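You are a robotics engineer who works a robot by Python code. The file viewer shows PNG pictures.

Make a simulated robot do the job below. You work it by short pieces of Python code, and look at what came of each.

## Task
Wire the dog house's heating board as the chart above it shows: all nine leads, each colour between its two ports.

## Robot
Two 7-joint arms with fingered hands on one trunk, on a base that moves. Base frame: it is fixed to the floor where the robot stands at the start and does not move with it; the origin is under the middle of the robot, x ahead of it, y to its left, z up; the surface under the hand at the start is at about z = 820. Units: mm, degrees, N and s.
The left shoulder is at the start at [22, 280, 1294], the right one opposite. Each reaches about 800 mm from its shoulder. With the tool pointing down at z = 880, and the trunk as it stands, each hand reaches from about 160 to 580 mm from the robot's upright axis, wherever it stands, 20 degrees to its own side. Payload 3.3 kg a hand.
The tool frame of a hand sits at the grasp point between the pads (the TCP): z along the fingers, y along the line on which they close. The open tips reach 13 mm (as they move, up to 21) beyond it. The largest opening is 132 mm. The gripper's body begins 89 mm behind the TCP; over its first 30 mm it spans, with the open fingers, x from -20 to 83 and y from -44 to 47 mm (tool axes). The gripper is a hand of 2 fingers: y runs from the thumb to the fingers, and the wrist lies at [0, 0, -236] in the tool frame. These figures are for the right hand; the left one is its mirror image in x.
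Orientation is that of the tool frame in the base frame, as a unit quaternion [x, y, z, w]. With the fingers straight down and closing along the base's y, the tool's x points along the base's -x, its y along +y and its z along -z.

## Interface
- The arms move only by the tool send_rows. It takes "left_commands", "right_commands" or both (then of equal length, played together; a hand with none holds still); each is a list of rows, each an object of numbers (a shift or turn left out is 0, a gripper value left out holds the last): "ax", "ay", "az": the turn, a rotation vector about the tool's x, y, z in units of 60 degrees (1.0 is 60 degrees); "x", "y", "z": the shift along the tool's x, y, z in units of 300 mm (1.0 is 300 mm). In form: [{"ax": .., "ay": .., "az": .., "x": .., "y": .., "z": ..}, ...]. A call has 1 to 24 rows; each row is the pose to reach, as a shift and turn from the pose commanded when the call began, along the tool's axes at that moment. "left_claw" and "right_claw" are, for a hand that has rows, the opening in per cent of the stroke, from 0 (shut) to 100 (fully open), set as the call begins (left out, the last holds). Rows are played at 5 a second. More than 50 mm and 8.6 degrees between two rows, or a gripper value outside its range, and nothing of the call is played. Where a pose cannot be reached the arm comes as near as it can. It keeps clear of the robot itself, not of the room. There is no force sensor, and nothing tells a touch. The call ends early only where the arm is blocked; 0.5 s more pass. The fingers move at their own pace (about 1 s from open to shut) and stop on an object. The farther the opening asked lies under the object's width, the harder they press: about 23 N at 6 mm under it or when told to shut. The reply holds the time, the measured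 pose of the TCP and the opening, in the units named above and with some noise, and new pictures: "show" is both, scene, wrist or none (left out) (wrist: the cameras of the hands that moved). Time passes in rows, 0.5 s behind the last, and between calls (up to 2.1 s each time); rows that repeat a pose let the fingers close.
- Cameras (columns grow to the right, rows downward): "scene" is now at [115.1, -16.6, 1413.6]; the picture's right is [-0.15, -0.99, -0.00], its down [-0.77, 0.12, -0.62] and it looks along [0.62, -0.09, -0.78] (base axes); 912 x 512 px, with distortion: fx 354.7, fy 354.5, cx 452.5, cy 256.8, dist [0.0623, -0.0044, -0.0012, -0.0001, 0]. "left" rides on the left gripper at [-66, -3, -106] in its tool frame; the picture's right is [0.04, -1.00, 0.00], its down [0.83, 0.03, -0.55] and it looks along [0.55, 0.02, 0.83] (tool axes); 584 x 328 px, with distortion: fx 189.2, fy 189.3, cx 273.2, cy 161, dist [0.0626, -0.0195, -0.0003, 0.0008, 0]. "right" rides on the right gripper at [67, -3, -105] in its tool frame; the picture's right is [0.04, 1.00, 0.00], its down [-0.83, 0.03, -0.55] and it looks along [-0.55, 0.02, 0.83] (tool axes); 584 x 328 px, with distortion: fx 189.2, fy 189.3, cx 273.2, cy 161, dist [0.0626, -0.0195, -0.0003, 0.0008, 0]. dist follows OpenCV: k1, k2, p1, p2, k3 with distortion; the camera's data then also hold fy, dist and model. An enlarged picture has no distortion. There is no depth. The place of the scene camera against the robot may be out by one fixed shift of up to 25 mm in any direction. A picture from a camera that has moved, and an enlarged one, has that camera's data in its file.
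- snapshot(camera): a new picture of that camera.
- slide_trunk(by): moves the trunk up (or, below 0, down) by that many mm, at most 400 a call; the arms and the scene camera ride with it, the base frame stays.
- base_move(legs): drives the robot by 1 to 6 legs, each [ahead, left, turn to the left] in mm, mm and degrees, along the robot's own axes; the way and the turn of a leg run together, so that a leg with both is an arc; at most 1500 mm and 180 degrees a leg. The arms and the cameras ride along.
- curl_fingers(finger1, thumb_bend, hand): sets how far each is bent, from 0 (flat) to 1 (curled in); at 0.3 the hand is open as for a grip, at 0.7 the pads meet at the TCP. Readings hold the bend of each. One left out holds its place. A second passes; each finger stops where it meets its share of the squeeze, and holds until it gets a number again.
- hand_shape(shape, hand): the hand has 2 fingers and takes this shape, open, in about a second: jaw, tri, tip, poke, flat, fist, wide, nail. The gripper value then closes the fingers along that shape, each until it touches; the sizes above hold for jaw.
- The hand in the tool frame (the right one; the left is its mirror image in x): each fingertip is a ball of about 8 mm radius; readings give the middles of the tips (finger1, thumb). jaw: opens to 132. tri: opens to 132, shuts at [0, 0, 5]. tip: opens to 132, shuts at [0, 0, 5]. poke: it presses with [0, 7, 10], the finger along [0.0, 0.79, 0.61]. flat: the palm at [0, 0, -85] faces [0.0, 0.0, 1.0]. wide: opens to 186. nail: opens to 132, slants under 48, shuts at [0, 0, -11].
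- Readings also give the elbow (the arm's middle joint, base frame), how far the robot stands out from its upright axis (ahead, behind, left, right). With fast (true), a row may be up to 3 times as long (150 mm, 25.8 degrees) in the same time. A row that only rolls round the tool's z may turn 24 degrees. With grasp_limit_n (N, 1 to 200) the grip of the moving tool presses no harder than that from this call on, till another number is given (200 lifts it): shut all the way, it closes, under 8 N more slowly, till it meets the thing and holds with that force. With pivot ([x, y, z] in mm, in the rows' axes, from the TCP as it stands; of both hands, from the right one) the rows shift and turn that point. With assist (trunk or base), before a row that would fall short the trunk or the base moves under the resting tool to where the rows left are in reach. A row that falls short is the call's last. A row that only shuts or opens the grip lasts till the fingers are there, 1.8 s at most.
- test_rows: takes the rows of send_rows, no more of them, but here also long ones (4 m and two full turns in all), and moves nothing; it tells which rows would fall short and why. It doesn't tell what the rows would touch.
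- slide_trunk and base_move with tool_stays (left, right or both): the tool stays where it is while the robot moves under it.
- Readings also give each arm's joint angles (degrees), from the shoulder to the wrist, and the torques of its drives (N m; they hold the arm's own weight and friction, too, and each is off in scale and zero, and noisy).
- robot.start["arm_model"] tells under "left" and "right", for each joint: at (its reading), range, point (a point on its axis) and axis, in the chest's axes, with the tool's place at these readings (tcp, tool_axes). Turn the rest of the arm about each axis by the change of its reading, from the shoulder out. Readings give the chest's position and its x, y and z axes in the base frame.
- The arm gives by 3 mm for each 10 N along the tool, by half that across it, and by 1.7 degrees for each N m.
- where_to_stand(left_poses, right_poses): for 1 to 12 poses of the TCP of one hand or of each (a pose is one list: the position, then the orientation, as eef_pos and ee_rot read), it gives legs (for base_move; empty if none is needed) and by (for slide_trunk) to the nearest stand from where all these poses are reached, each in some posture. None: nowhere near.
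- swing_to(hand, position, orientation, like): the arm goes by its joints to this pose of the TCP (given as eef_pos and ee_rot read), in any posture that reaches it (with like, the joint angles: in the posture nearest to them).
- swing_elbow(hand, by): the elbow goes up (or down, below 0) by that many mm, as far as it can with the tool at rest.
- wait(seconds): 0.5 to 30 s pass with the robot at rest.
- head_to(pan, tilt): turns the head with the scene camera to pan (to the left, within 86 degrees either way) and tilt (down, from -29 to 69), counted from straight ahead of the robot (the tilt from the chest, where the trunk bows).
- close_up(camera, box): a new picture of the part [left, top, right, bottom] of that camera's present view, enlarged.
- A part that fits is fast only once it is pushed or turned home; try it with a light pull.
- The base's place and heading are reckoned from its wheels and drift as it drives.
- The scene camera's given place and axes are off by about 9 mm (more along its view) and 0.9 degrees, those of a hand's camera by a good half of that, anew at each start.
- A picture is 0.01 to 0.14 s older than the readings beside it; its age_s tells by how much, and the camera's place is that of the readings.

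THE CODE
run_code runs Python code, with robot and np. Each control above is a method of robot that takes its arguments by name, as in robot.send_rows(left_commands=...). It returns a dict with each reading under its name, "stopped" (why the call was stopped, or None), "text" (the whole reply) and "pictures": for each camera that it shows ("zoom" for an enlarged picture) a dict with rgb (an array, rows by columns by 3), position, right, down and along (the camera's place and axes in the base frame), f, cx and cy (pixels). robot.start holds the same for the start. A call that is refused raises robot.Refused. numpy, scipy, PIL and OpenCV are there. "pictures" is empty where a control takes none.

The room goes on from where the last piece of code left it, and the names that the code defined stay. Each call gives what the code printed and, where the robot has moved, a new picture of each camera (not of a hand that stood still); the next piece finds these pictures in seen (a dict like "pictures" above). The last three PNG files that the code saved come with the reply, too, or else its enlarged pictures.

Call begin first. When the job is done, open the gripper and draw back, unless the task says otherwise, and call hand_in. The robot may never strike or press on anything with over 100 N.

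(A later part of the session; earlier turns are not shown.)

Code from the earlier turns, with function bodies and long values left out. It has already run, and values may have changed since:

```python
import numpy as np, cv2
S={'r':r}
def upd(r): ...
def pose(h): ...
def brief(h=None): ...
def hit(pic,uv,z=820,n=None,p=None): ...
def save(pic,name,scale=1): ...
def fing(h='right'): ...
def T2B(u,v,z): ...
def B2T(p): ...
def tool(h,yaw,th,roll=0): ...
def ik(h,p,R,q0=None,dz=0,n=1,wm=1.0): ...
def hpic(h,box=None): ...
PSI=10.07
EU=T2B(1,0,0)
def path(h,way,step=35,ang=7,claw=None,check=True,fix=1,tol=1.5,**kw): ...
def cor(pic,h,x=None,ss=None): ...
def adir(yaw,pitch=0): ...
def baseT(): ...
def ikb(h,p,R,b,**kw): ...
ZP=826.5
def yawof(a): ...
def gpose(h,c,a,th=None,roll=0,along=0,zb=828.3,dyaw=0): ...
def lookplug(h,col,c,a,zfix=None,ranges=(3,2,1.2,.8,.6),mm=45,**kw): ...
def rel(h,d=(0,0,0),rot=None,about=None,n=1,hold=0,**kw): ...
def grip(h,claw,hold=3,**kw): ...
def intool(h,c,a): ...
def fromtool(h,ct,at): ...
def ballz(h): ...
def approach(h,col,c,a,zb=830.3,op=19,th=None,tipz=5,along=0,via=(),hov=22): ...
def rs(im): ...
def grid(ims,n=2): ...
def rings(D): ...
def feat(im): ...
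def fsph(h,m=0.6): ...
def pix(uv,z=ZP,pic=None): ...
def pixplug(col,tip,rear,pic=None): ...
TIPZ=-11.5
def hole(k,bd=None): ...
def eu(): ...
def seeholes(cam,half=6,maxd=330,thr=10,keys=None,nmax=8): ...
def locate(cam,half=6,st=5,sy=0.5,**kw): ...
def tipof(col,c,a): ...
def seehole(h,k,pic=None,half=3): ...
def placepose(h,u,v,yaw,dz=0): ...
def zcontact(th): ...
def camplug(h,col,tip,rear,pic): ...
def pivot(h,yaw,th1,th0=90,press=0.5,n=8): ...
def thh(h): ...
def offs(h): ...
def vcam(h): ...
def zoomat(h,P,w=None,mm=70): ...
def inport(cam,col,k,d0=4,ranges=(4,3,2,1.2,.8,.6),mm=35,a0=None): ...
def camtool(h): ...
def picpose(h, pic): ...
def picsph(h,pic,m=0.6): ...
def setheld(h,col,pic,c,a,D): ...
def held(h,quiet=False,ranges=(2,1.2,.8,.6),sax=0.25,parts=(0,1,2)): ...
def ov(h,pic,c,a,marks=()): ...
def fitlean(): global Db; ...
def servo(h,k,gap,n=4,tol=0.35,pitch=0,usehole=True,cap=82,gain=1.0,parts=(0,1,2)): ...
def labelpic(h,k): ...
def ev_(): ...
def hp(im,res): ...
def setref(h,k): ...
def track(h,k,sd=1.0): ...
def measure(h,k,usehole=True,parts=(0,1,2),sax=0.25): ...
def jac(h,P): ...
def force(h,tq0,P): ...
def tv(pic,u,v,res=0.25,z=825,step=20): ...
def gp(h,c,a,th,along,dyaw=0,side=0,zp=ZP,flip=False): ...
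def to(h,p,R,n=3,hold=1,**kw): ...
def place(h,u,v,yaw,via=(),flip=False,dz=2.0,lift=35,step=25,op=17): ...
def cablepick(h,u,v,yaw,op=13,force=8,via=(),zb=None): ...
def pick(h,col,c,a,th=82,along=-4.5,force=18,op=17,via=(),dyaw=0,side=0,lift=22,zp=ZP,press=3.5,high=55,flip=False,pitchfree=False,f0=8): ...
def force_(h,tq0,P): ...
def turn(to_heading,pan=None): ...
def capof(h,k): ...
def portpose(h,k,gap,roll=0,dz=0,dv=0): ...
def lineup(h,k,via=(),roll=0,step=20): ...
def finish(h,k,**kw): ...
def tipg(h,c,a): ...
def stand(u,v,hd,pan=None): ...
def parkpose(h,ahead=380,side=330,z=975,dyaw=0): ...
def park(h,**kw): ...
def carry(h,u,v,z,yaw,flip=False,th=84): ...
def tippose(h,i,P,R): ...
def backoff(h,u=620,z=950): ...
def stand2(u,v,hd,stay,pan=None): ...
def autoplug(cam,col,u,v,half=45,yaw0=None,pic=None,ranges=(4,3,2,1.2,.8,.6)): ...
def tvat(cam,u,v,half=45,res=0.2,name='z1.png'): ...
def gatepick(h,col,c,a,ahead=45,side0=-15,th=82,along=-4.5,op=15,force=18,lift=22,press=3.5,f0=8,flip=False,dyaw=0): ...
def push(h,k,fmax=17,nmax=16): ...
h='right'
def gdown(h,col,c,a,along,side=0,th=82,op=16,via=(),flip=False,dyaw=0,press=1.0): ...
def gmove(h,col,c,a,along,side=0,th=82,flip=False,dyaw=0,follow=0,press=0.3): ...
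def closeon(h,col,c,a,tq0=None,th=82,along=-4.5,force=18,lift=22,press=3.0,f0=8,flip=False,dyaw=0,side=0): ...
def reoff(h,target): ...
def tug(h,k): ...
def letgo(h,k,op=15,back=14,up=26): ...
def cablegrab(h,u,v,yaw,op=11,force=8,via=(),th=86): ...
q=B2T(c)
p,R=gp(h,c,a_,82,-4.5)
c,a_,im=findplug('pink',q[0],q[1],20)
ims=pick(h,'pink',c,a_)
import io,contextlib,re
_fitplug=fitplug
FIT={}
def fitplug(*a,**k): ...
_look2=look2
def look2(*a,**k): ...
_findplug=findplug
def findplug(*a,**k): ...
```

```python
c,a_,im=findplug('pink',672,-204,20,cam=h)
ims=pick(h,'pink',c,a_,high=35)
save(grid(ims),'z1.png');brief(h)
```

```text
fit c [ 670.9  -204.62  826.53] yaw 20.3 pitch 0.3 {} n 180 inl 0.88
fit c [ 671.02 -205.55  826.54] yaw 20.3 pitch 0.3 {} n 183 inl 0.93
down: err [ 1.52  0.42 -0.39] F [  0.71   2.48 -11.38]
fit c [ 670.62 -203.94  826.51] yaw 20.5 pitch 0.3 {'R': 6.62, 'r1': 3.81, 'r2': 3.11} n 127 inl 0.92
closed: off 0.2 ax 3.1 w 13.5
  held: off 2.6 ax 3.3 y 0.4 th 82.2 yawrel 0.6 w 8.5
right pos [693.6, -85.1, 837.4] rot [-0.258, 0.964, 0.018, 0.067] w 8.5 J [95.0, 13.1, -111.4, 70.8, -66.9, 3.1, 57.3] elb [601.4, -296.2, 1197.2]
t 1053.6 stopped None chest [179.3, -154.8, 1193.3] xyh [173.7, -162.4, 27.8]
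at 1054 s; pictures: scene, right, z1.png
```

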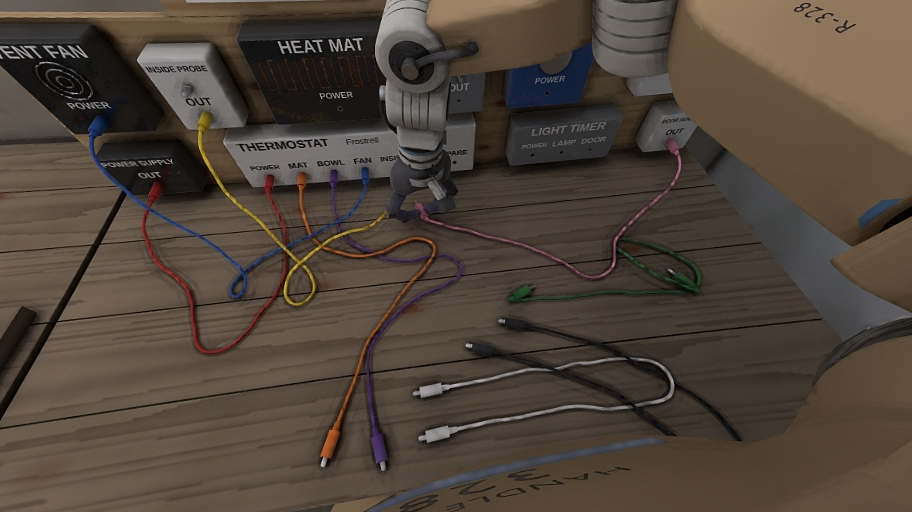

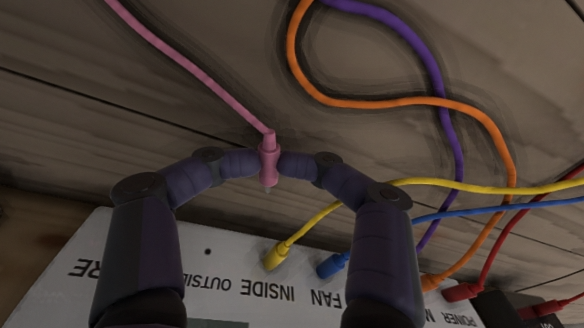

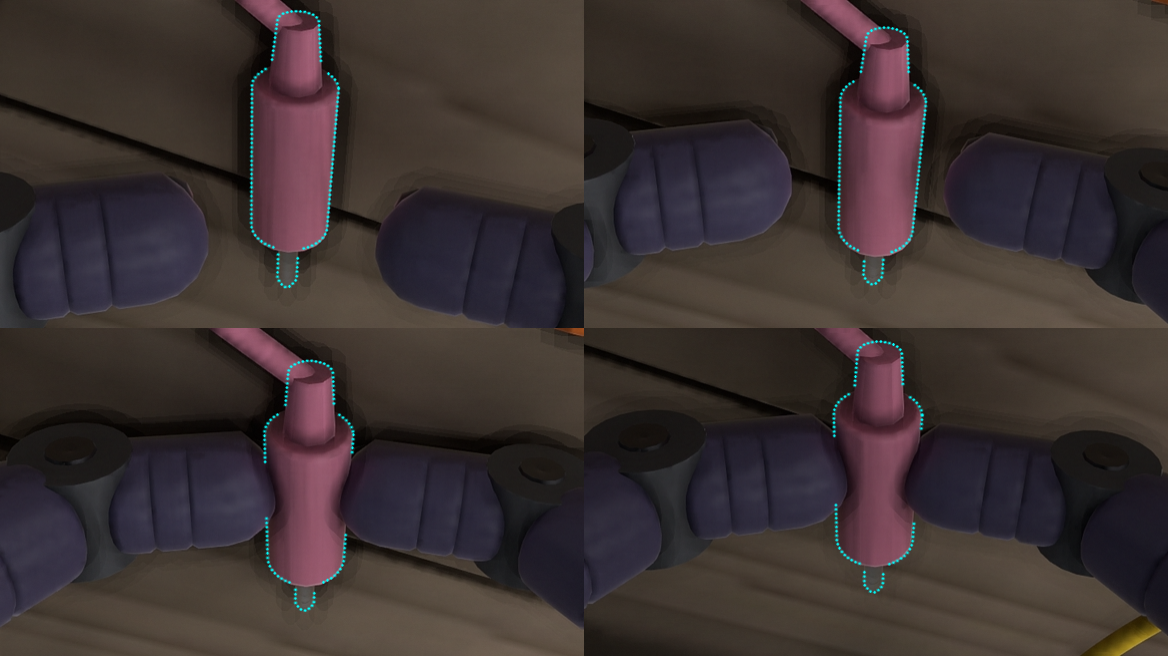

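```python
path(h,[carry(h,665,-250,900,10),carry(h,660,-400,960,0),carry(h,665,-500,930,0)],step=30,fix=0)
ims,ok=lineup(h,'LDOOR',via=[carry(h,680,-531,880,0,th=81)],roll=0,step=25)
save(grid(ims),'z1.png');print(ok,B2T(S['r']['right_elbow']))
```

```text
held: off 2.5 ax 3.3 y 0.5 th 81.8 yawrel 0.1 w 8.1
board [0.36 1.61 0.72] yaw 0.19 {'LDOOR': 0.01, 'LLAMP': 0.01}
  gap 30.4 dv -0.44 dz 1.09 | yaw -0.4 pitch 0.6 | hole | off 2.5 ax 3.3 th 81.8 hand 81.2 w 8.1 | tq [14.45, -2.38, 4.17, -0.99, 0.15, -0.14]
  gap 15.1 dv 0.88 dz 1.73 | yaw -0.5 pitch 0.5 | hole | off 2.5 ax 3.2 th 81.9 hand 81.3 w 8.1 | tq [15.09, -2.25, 4.0, -1.54, 0.08, -0.14]
board [0.03 0.78 0.75] yaw 0.16 {'LDOOR': 0.01, 'LPOWER': 0.02}
  gap 14.6 dv 0.84 dz 2.08 | yaw -0.5 pitch 0.5 | trk 1.00 [-0. -0.  0.] | off 2.5 ax 3.2 th 81.9 hand 81.3 w 8.1 | tq [15.09, -2.25, 4.0, -1.54, 0.08, -0.14]
  gap 2.2 dv 0.50 dz -0.69 | yaw -0.4 pitch 0.8 | trk 0.98 [ 0.3  1.5 -0.6] | off 2.6 ax 3.3 th 82.0 hand 81.3 w 8.1 | tq [15.37, -2.31, 3.91, -1.74, 0.31, -0.15]
  gap 2.0 dv 0.36 dz -0.65 | yaw -0.4 pitch 0.8 | trk 0.99 [ 0.1 -0.  -0. ] | off 2.6 ax 3.3 th 82.0 hand 81.3 w 8.1 | tq [15.34, -2.21, 3.75, -1.52, 0.17, -0.1]
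  gap 2.7 dv 0.27 dz 0.09 | yaw -0.4 pitch 0.7 | trk 0.98 [ 0.2 -0.9  0. ] | off 2.6 ax 3.3 th 82.0 hand 81.3 w 8.1 | tq [14.94, -2.32, 3.79, -1.87, 0.19, -0.06]
True [ 496.92 -600.13 1223.6 ]
at 1062 s; pictures: scene, right, z1.png
```

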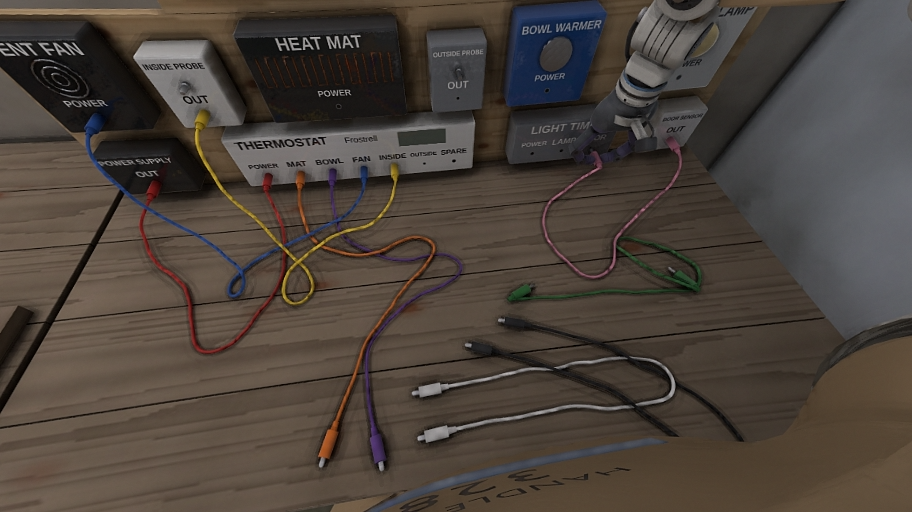

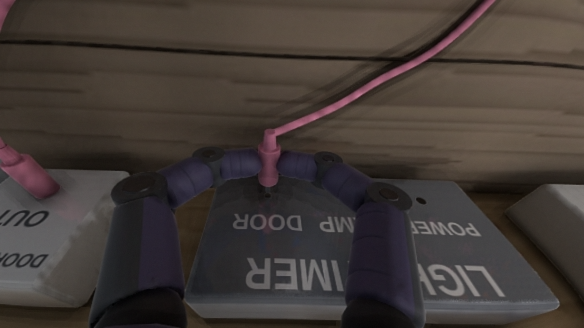

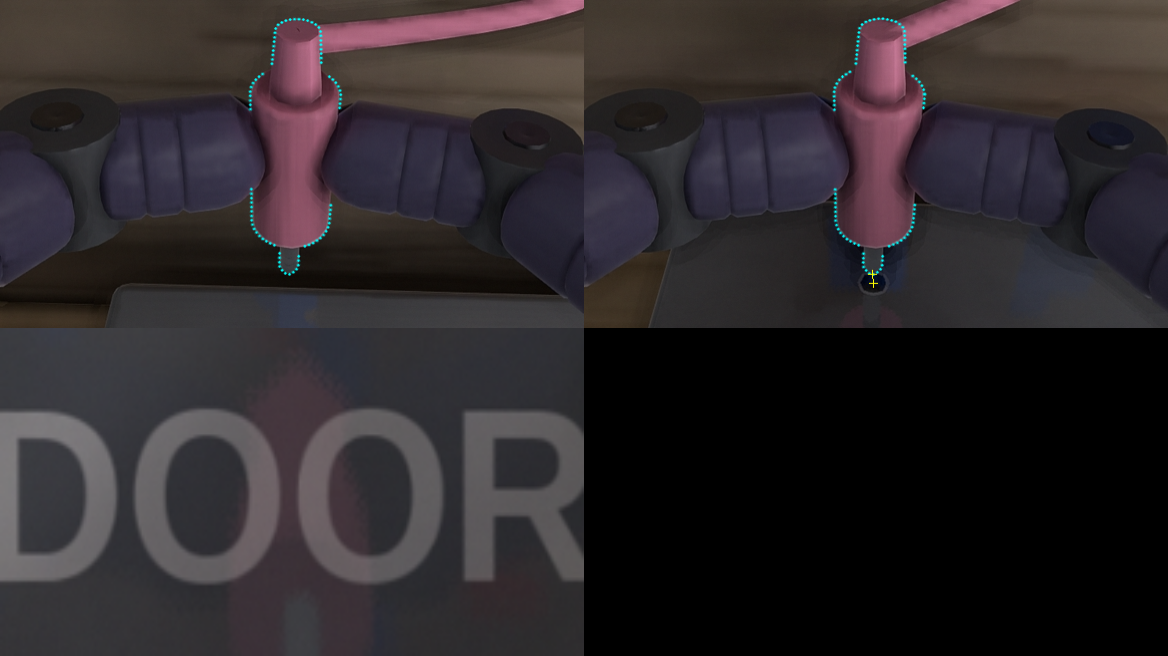

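```python
finish(h,'LDOOR')
```

```text
gap 2.7 dv 0.25 dz 0.07 | yaw -0.4 pitch 0.7 | trk 0.99 [ 0. -0. -0.] | off 2.6 ax 3.3 th 82.0 hand 81.3 w 8.1 | tq [14.94, -2.32, 3.79, -1.87, 0.19, -0.06]
  gap 0.1 dv -0.38 dz -0.70 | yaw -0.4 pitch 0.8 | trk 0.98 [-0.5  0.4  1.8] | off 2.6 ax 3.3 th 82.0 hand 81.2 w 8.1 | tq [14.71, -2.63, 3.8, -2.09, 0.05, -0.05]
      F [-0.37 -0.11  0.32]
  gap -1.8 dv -0.60 dz -0.51 | yaw -0.7 pitch 1.2 | trk 0.97 [ 0.5 -0.4 -0.6] | off 2.9 ax 3.5 th 82.4 hand 81.2 w 8.1 | tq [15.82, -2.19, 3.67, -2.33, 0.22, -0.01]
      F [-0.27 -0.14  0.93]
  gap -4.2 dv 0.11 dz -0.85 | yaw -1.8 pitch 3.5 | trk 0.98 [ 0.1  0.5 -1.5] | off 3.2 ax 3.4 th 84.6 hand 81.2 w 7.7 | tq [16.38, -2.76, 4.14, -2.25, 1.04, -0.46]
      F [ 3.47  0.18 -0.7 ]
  gap -5.7 dv 0.06 dz -0.66 | yaw -1.1 pitch -0.3 | trk 0.98 [ 0.  -0.6  0.4] | off 2.9 ax 3.3 th 80.9 hand 81.2 w 7.9 | tq [17.51, -3.09, 4.42, -3.51, 1.38, -0.81]
      F [ 5.16 -0.39  0.55]
  gap -9.4 dv 0.08 dz -0.61 | yaw -0.8 pitch -0.5 | trk 0.98 [-0.4 -1.  -0.5] | off 3.1 ax 3.2 th 80.8 hand 81.2 w 7.8 | tq [18.12, -2.69, 4.69, -3.89, 2.32, -1.13]
      F [ 8.93 -0.55 -1.08]
  gap -10.2 dv 0.08 dz -0.53 | yaw -0.3 pitch 0.0 | trk 0.98 [ 0.   0.9 -0.4] | off 3.4 ax 3.1 th 81.4 hand 81.5 w 7.8 | tq [19.62, -2.52, 4.96, -4.98, 3.16, -1.76]
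      F [12.77 -1.47 -0.97]
  gap -10.6 dv 0.10 dz -0.53 | yaw -1.0 pitch 0.3 | trk 0.98 [-0.1 -0.  -0. ] | off 3.5 ax 3.1 th 81.8 hand 81.5 w 7.8 | tq [20.18, -2.63, 5.35, -4.32, 3.52, -1.67]
      F [13.34 -0.59 -0.82]
  gap -14.5 dv 0.01 dz -0.27 | yaw 0.1 pitch 0.2 | trk 0.98 [-0.   1.4  0.6] | off 3.5 ax 3.0 th 81.6 hand 81.5 w 7.8 | tq [20.2, -2.44, 4.7, -4.82, 3.04, -1.69]
      F [11.98 -1.6  -0.09]
  gap -15.2 dv 0.07 dz -0.04 | yaw -0.6 pitch 0.8 | trk 0.98 [-0.2 -0.7  0.5] | off 3.8 ax 2.9 th 82.4 hand 81.5 w 7.8 | tq [21.33, -3.23, 5.77, -5.29, 4.61, -1.89]
      F [17.37 -0.06 -1.71]
  gap -14.8 dv 0.04 dz -0.26 | yaw -0.2 pitch 0.0 | trk 0.97 [ 0.7  1.1 -1. ] | off 3.5 ax 3.7 th 81.2 hand 81.2 w 7.4 | tq [16.52, -1.32, 3.23, -2.28, -0.78, 0.09]
tug F -4.3 moved 0.4
SEATED LDOOR
at 1073 s; pictures: scene, right, z1.png
```

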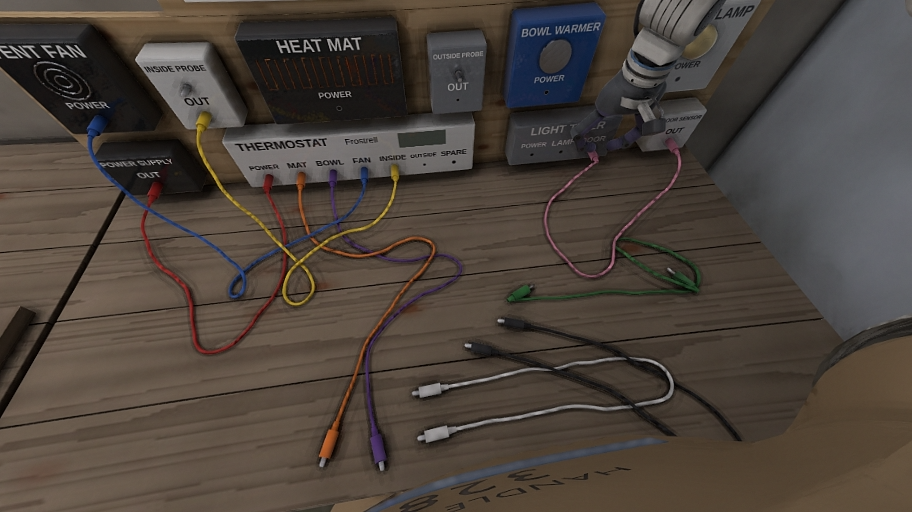

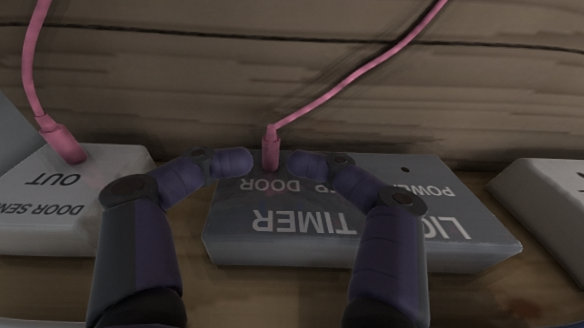

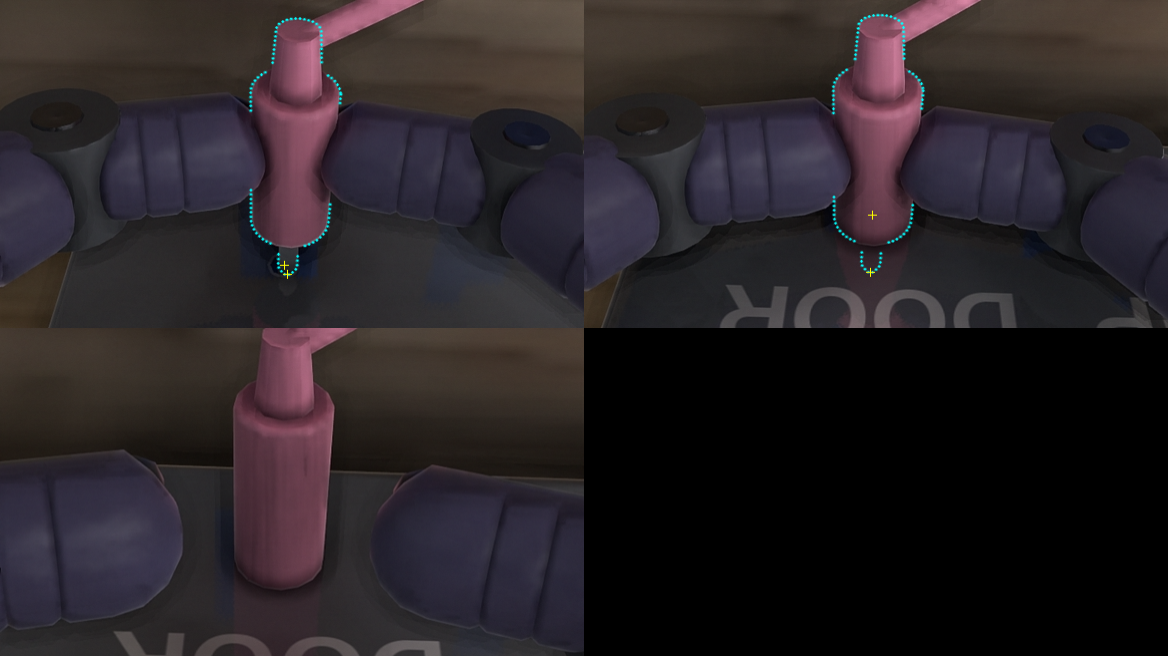

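```python
p0,R0=pose(h);path(h,[(p0-45*EU+[0,0,15],R0),(T2B(560,-420,930),tool(h,PSI-20,82))],fix=0)
stand(125,-185,5,pan=-20)
path(h,[(T2B(600,-560,960),tool(h,PSI-10,82))],fix=0)
locate('scene',half=9)
a1=tvat('scene',495,-350,half=55,res=0.2,name='z0.png');a2=tvat('scene',510,-570,half=65,res=0.2)
```

```text
base [ 124.  -186.7    5.4] None
board [ 1.57  3.42 -0.82] yaw 0.35 {'oprobe': 0.05, 'heat': 0.04, 'warmer': 0.07, 'OUTSIDE': 0.1, 'SPARE': 0.02, 'LPOWER': 0.06, 'LLAMP': 0.05, 'lamp': 0.17}
at 1080 s; pictures: scene, right, left, z0.png, z1.png
```

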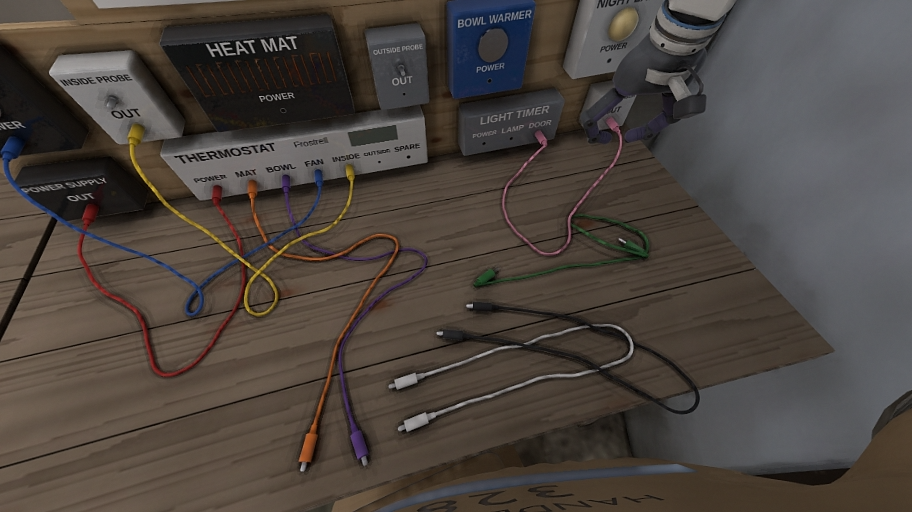

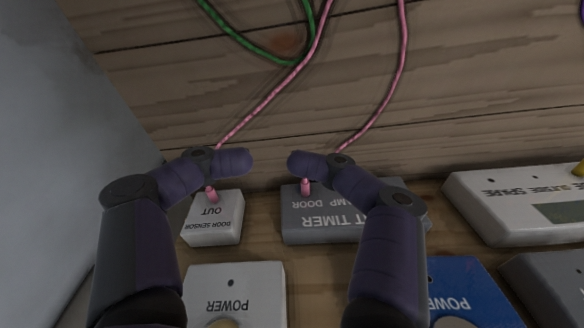

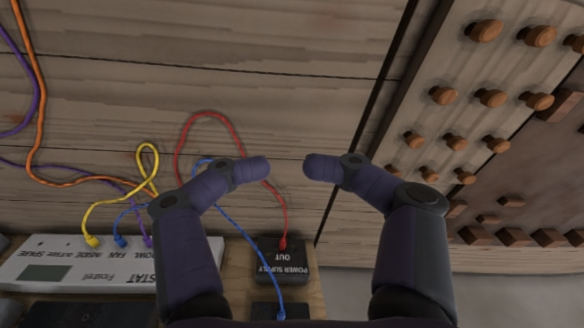

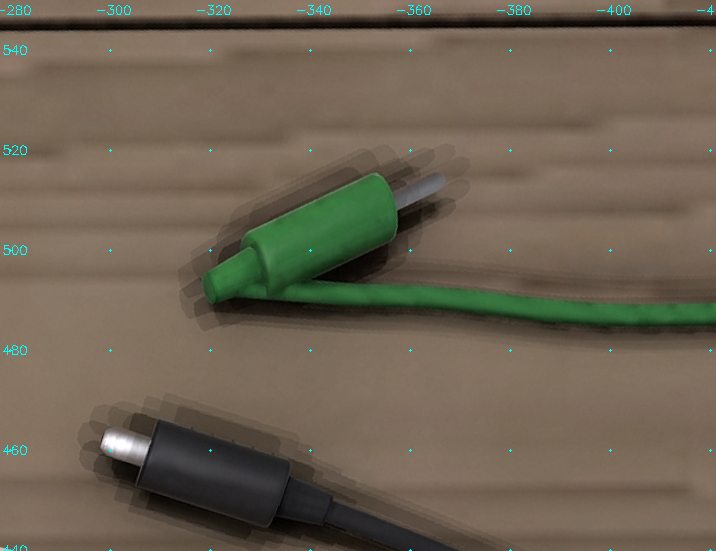

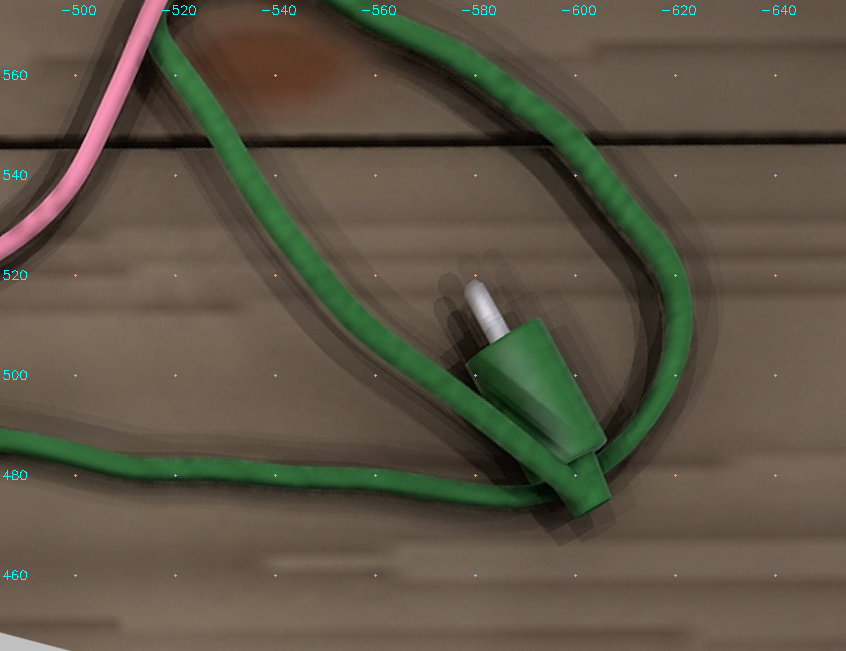

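```python
c,a_,im=findplug('green',503,-341,-65)
c,a_,ims=gdown(h,'green',c,a_,along=41,side=0,via=[carry(h,540,-420,920,-45)],op=15,press=1.5)
c,a_,i2=gmove(h,'green',c,a_,along=10,press=0.6)
save(grid(ims+i2),'z1.png')
```

```text
fit c [ 501.82 -341.27  826.5 ] yaw -64.9 pitch 0.1 {} n 202 inl 0.93
fit c [ 500.24 -342.31  826.52] yaw -64.9 pitch 0.0 {} n 189 inl 0.89
F [-0.43  2.22 -7.21]
fit c [ 501.23 -341.17  826.53] yaw -64.9 pitch 0.1 {} n 189 inl 0.87
F [-2.11  3.35 -9.36]
fit c [ 494.79 -345.1   826.5 ] yaw -91.0 pitch -0.0 {} n 84 inl 0.44
Traceback (most recent call last):
  File "code172", line 4, in <module>
    c,a_,i2=gmove(h,'green',c,a_,along=10,press=0.6)
            ~~~~~^^^^^^^^^^^^^^^^^^^^^^^^^^^^^^^^^^^
  File "code136", line 16, in gmove
    c,a,D,pic,im=look2(h,col,c,a,ZP,ranges=(7,5,4,3,2,1.2,.8,.6));return c,a,[im]
                 ~~~~~^^^^^^^^^^^^^^^^^^^^^^^^^^^^^^^^^^^^^^^^^^^
  File "code167", line 14, in look2
    if not k.get('free') and (FIT['n']<110 or FIT['inl']<0.75):save(r[4],'z1.png');raise RuntimeError('poor fit %s'%FIT)
                                                                                   ^^^^^^^^^^^^^^^^^^^^^^^^^^^^^^^^^^^^^
RuntimeError: poor fit {'n': 84, 'inl': 0.44}
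at 1087 s; pictures: scene, right, z1.png
```

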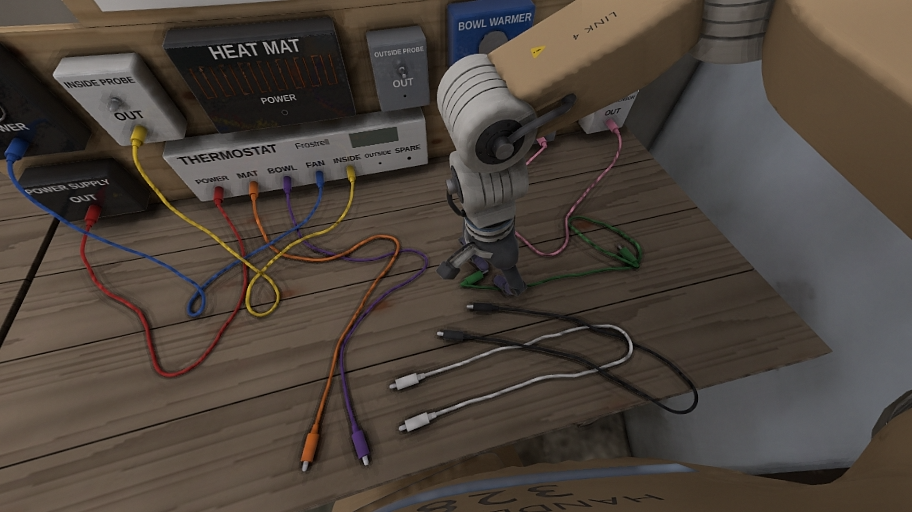

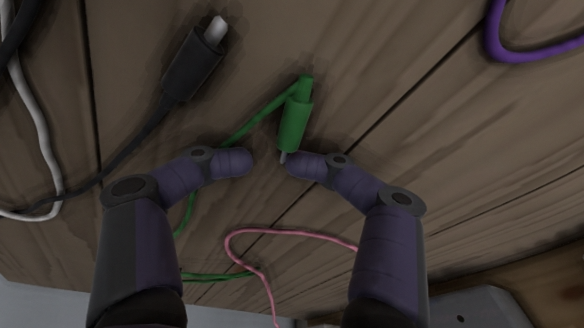

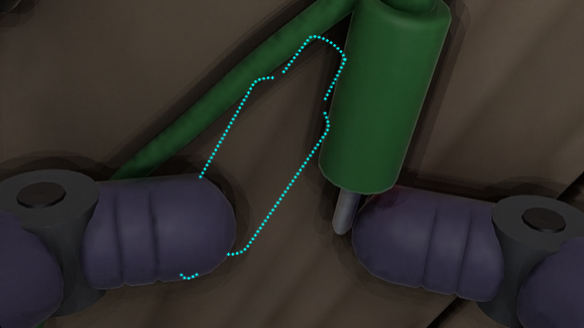

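```python
pic=cor(seen['right'],'right') if False else None
A=B2T(hit(cor(seen['right'],'right'),(283,162),ZP));Bq=B2T(hit(cor(seen['right'],'right'),(306,78),ZP));d=A-Bq;yw=np.degrees(np.arctan2(d[1],d[0]));m=A-27.4*d/np.linalg.norm(d);print(m,yw)
rel(h,[0,0,3.5],n=1,hold=0)
c,a_,im=findplug('green',m[0],m[1],yw,cam=h)
p,R=gp(h,c,a_,84,22.5,dyaw=6);to(h,p+[0,0,2.5],R,n=4);to(h,p-[0,0,0.5],R,n=2)
i1=zoomat(h,c+14*a_,mm=52)['rgb']
grip(h,0,hold=4,grasp_limit_n=8);fing(h)
i2=zoomat(h,c+14*a_,mm=52)['rgb']
save(grid([i1,i2]),'z1.png')
```

```text
[ 505.19 -322.7   826.5 ] -71.29867563001254
fit c [ 505.5  -322.86  826.54] yaw -70.0 pitch 0.2 {} n 182 inl 0.86
nail w 0.1 tips [[-0.2, 5.0, -10.7], [-0.5, -7.7, -12.2]] bend [0.76, 0.87]
at 1092 s; pictures: scene, right, z1.png
```

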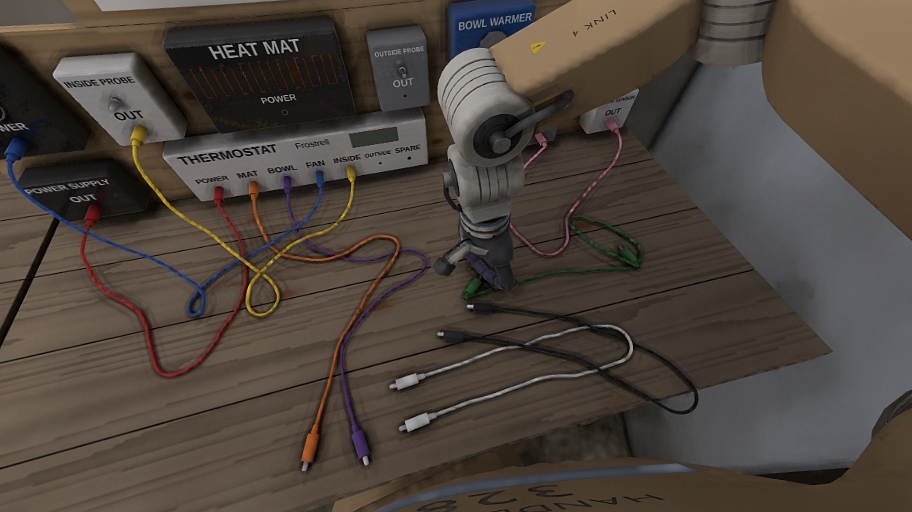

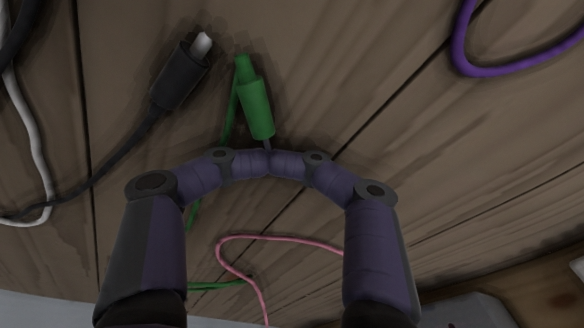

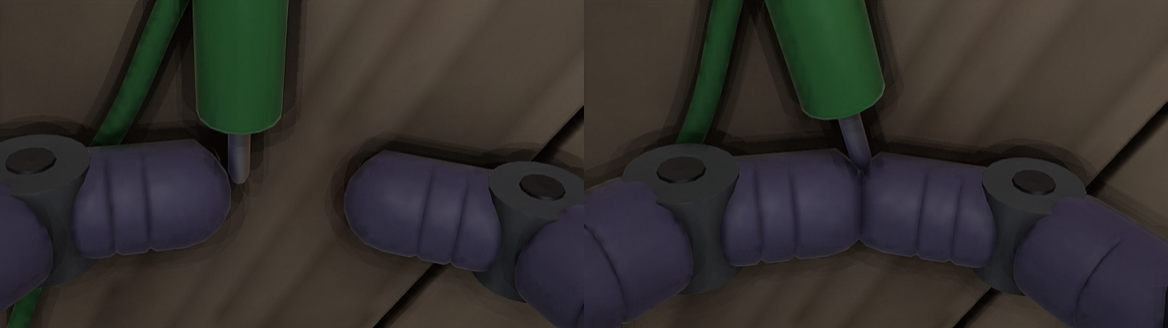

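```python
def wplug(h,col,tip,rear,pic=None):
    f=cor(pic or seen[h],h);A=B2T(hit(f,tip,ZP));Bq=B2T(hit(f,rear,ZP));d=A-Bq;yw=np.degrees(np.arctan2(d[1],d[0]));m=Bq+24*d/np.linalg.norm(d);print(m,yw);return m,yw
m,yw=wplug(h,'green',(269,152),(243,57))
rel(h,[0,0,9],n=2,hold=0);grip(h,9,hold=3)
c,a_,im=findplug('green',m[0],m[1],yw,cam=h)
p,R=gp(h,c,a_,84,20.5);to(h,p+[0,0,8],R,n=4)
c,a_,D,pic,i0=look2(h,'green',c,a_,ZP);p,R=gp(h,c,a_,84,20.5);to(h,p+[0,0,0.5],R,n=3)
i1=zoomat(h,c+14*a_,mm=52)['rgb']
grip(h,0,hold=4,grasp_limit_n=8);fing(h)
i2=zoomat(h,c+14*a_,mm=52)['rgb']
save(grid([i0,i1,i2]),'z1.png')
```

```text
[ 491.9  -316.54  826.5 ] -49.70444473351384
fit c [ 490.76 -316.9   826.52] yaw -48.6 pitch 0.0 {} n 192 inl 0.94
fit c [ 489.43 -316.19  826.52] yaw -48.6 pitch 0.1 {} n 184 inl 0.85
nail w 0.0 tips [[0.1, 6.4, -11.4], [-0.1, -7.5, -12.2]] bend [0.75, 0.87]
at 1099 s; pictures: scene, right, z1.png
```

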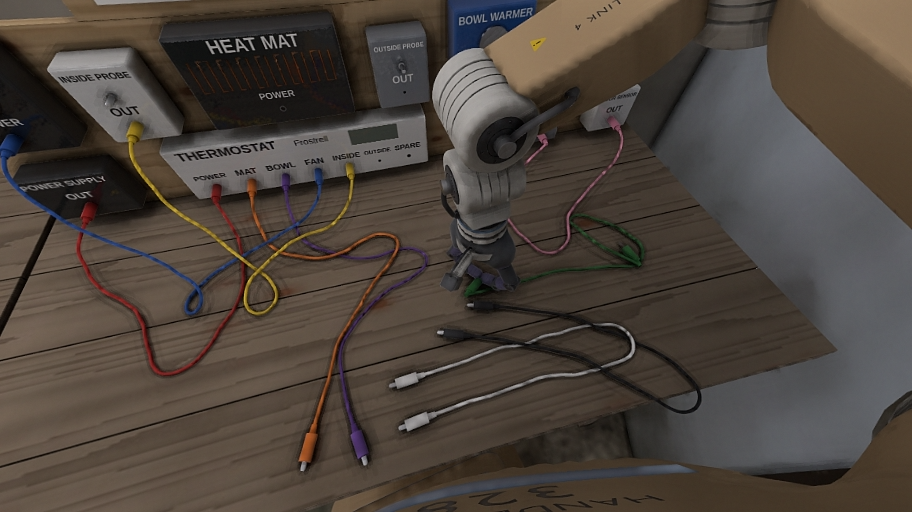

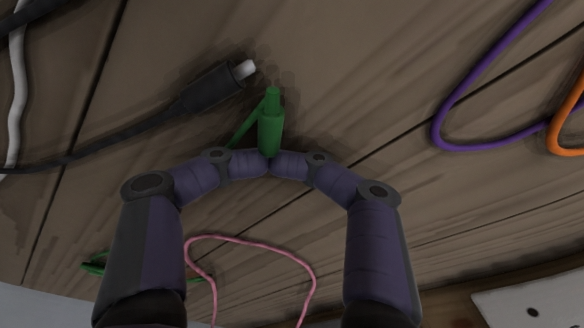

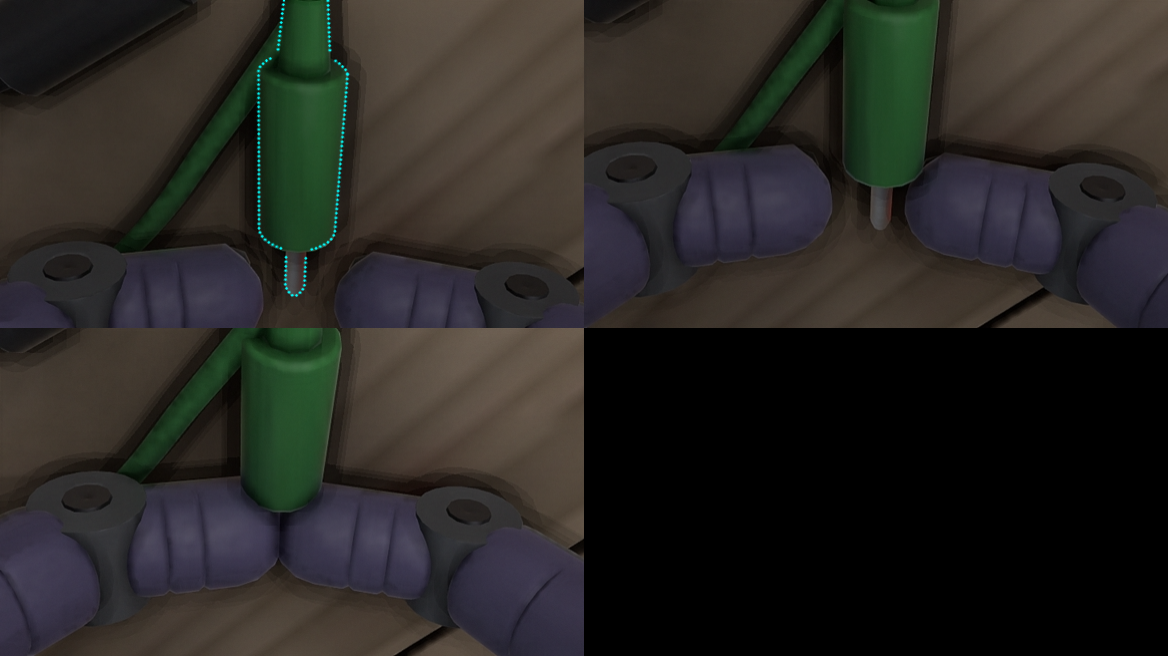

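```python
zt=zcontact(84)+TIPZ+6
path(h,[carry(h,508,-330,zt,-40),carry(h,545,-325,zt,-5),carry(h,600,-322,zt,15)],step=12,ang=5,fix=0);rel(h,[0,0,-4],hold=1)
i1=hpic(h)['rgb']
grip(h,16,hold=3);rel(h,[0,0,30],n=2,hold=1)
save(grid([i1,zoomat(h,T2B(578,-328,ZP),mm=60)['rgb']]),'z1.png')
```

```text
at 1106 s; pictures: scene, right, z1.png
```

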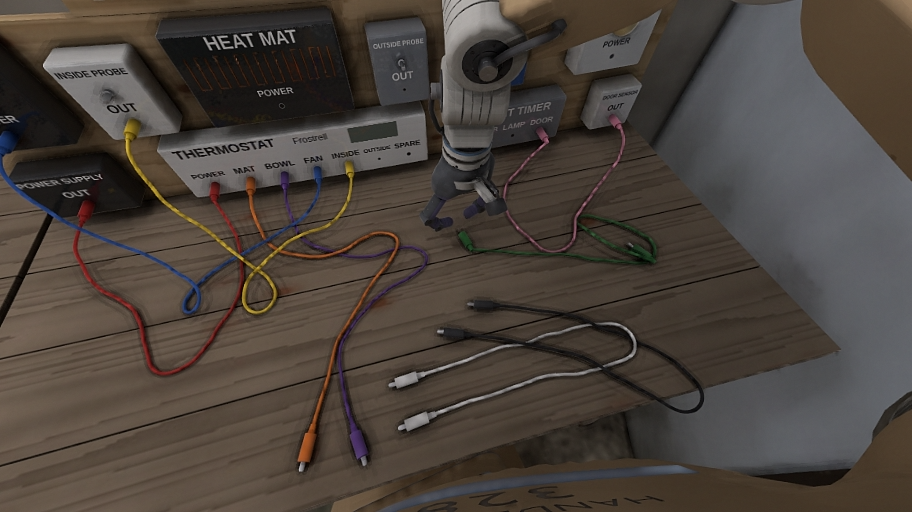

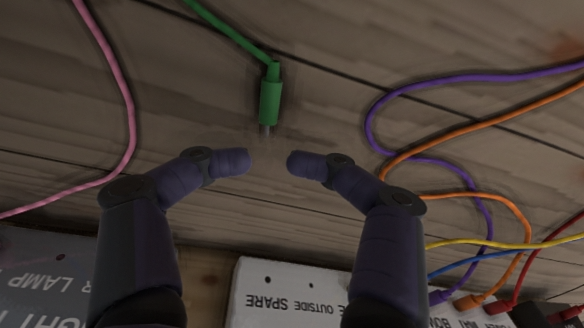

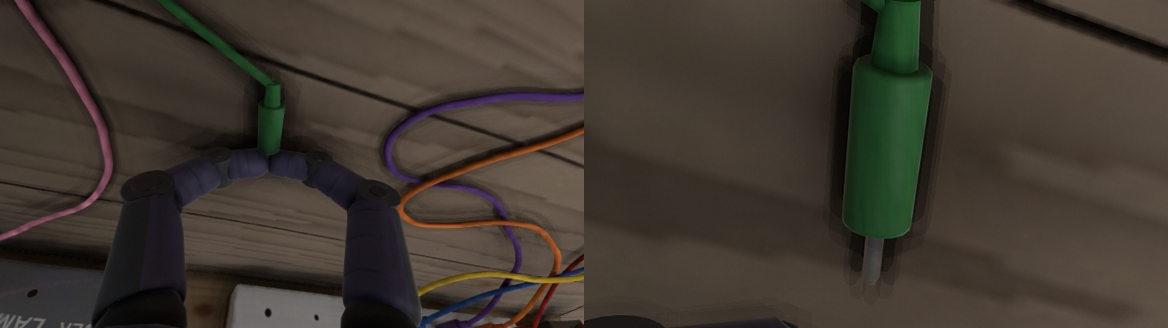

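```python
m,yw=wplug(h,'green',(267,137),(274,62))
c,a_,im=findplug('green',m[0],m[1],yw,cam=h)
ims=pick(h,'green',c,a_,high=35)
save(grid(ims),'z0.png')
path(h,[carry(h,575,-335,885,10)],fix=0)
stand2(140,-150,24,'right',pan=-30)
locate('scene',half=9)
ims,ok=lineup(h,'OUTSIDE',via=[carry(h,650,-235,880,0,th=82)],roll=0,step=25)
save(grid(ims),'z1.png');print(ok)
```

```text
[ 575.47 -327.13  826.5 ] 11.865607186460615
fit c [ 575.29 -327.53  826.53] yaw 11.0 pitch 0.1 {} n 195 inl 0.98
fit c [ 576.17 -327.51  826.53] yaw 11.1 pitch 0.3 {} n 186 inl 0.81
down: err [1.92 0.67 0.21] F [-2.16  0.56 -7.02]
fit c [ 574.28 -326.03  826.51] yaw 15.0 pitch 0.2 {'R': 6.48, 'r1': 4.01, 'r2': 3.06} n 130 inl 0.88
closed: off 1.0 ax 3.6 w 12.5
  held: off 2.8 ax 3.9 y 0.6 th 83.1 yawrel 2.9 w 8.0
base [ 139.3 -145.4   23.8] None
board [ 1.04  0.51 -0.6 ] yaw 0.24 {'heat': 0.2, 'oprobe': 0.19, 'OUTSIDE': 0.1, 'SPARE': 0.01}
  held: off 3.0 ax 3.9 y 0.7 th 84.4 yawrel 2.7 w 7.7
board [-0.39  1.95 -0.16] yaw 0.13 {'OUTSIDE': 0.06, 'SPARE': 0.09, 'LPOWER': 0.07}
  gap 31.8 dv -0.64 dz -1.95 | yaw 0.0 pitch 2.8 | hole | off 3.0 ax 3.9 th 84.5 hand 81.7 w 7.7 | tq [18.23, -1.07, 3.73, -1.94, 0.01, -0.13]
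  gap 14.6 dv -0.29 dz 0.23 | yaw -0.1 pitch 2.8 | hole | off 3.0 ax 3.9 th 84.5 hand 81.7 w 7.7 | tq [18.7, -0.98, 3.73, -1.78, 0.07, -0.21]
board [-0.01  0.89  0.54] yaw 0.12 {'OUTSIDE': 0.04, 'SPARE': 0.04}
  gap 14.8 dv -0.30 dz -0.25 | yaw -0.1 pitch 3.0 | trk 1.00 [-0.  0.  0.] | off 3.1 ax 3.9 th 84.6 hand 81.7 w 7.7 | tq [18.7, -0.98, 3.73, -1.78, 0.07, -0.21]
  gap 1.3 dv -0.22 dz 0.48 | yaw -0.3 pitch 2.8 | trk 0.98 [ 0.3 -0.7  0.1] | off 3.4 ax 4.0 th 84.5 hand 81.7 w 7.7 | tq [19.18, -0.58, 3.53, -2.17, 0.1, -0.2]
  gap 2.4 dv -0.40 dz 0.73 | yaw -0.4 pitch 2.8 | trk 0.98 [0.5 0.3 0.2] | off 3.3 ax 4.0 th 84.5 hand 81.7 w 7.7 | tq [19.18, -0.67, 3.54, -2.13, -0.02, -0.22]
  gap 3.4 dv -0.44 dz -0.14 | yaw -0.4 pitch 2.8 | trk 0.98 [-0.8  0.2 -1.2] | off 3.4 ax 4.0 th 84.5 hand 81.6 w 7.7 | tq [19.42, -0.68, 3.56, -2.14, -0.01, -0.18]
  gap 3.4 dv 0.55 dz -0.33 | yaw -0.4 pitch 2.8 | trk 0.99 [0.  0.5 0.6] | off 3.4 ax 4.0 th 84.5 hand 81.7 w 7.7 | tq [19.21, -0.89, 3.55, -2.37, -0.06, -0.06]
True
at 1130 s; pictures: scene, right, left, z0.png, z1.png
```

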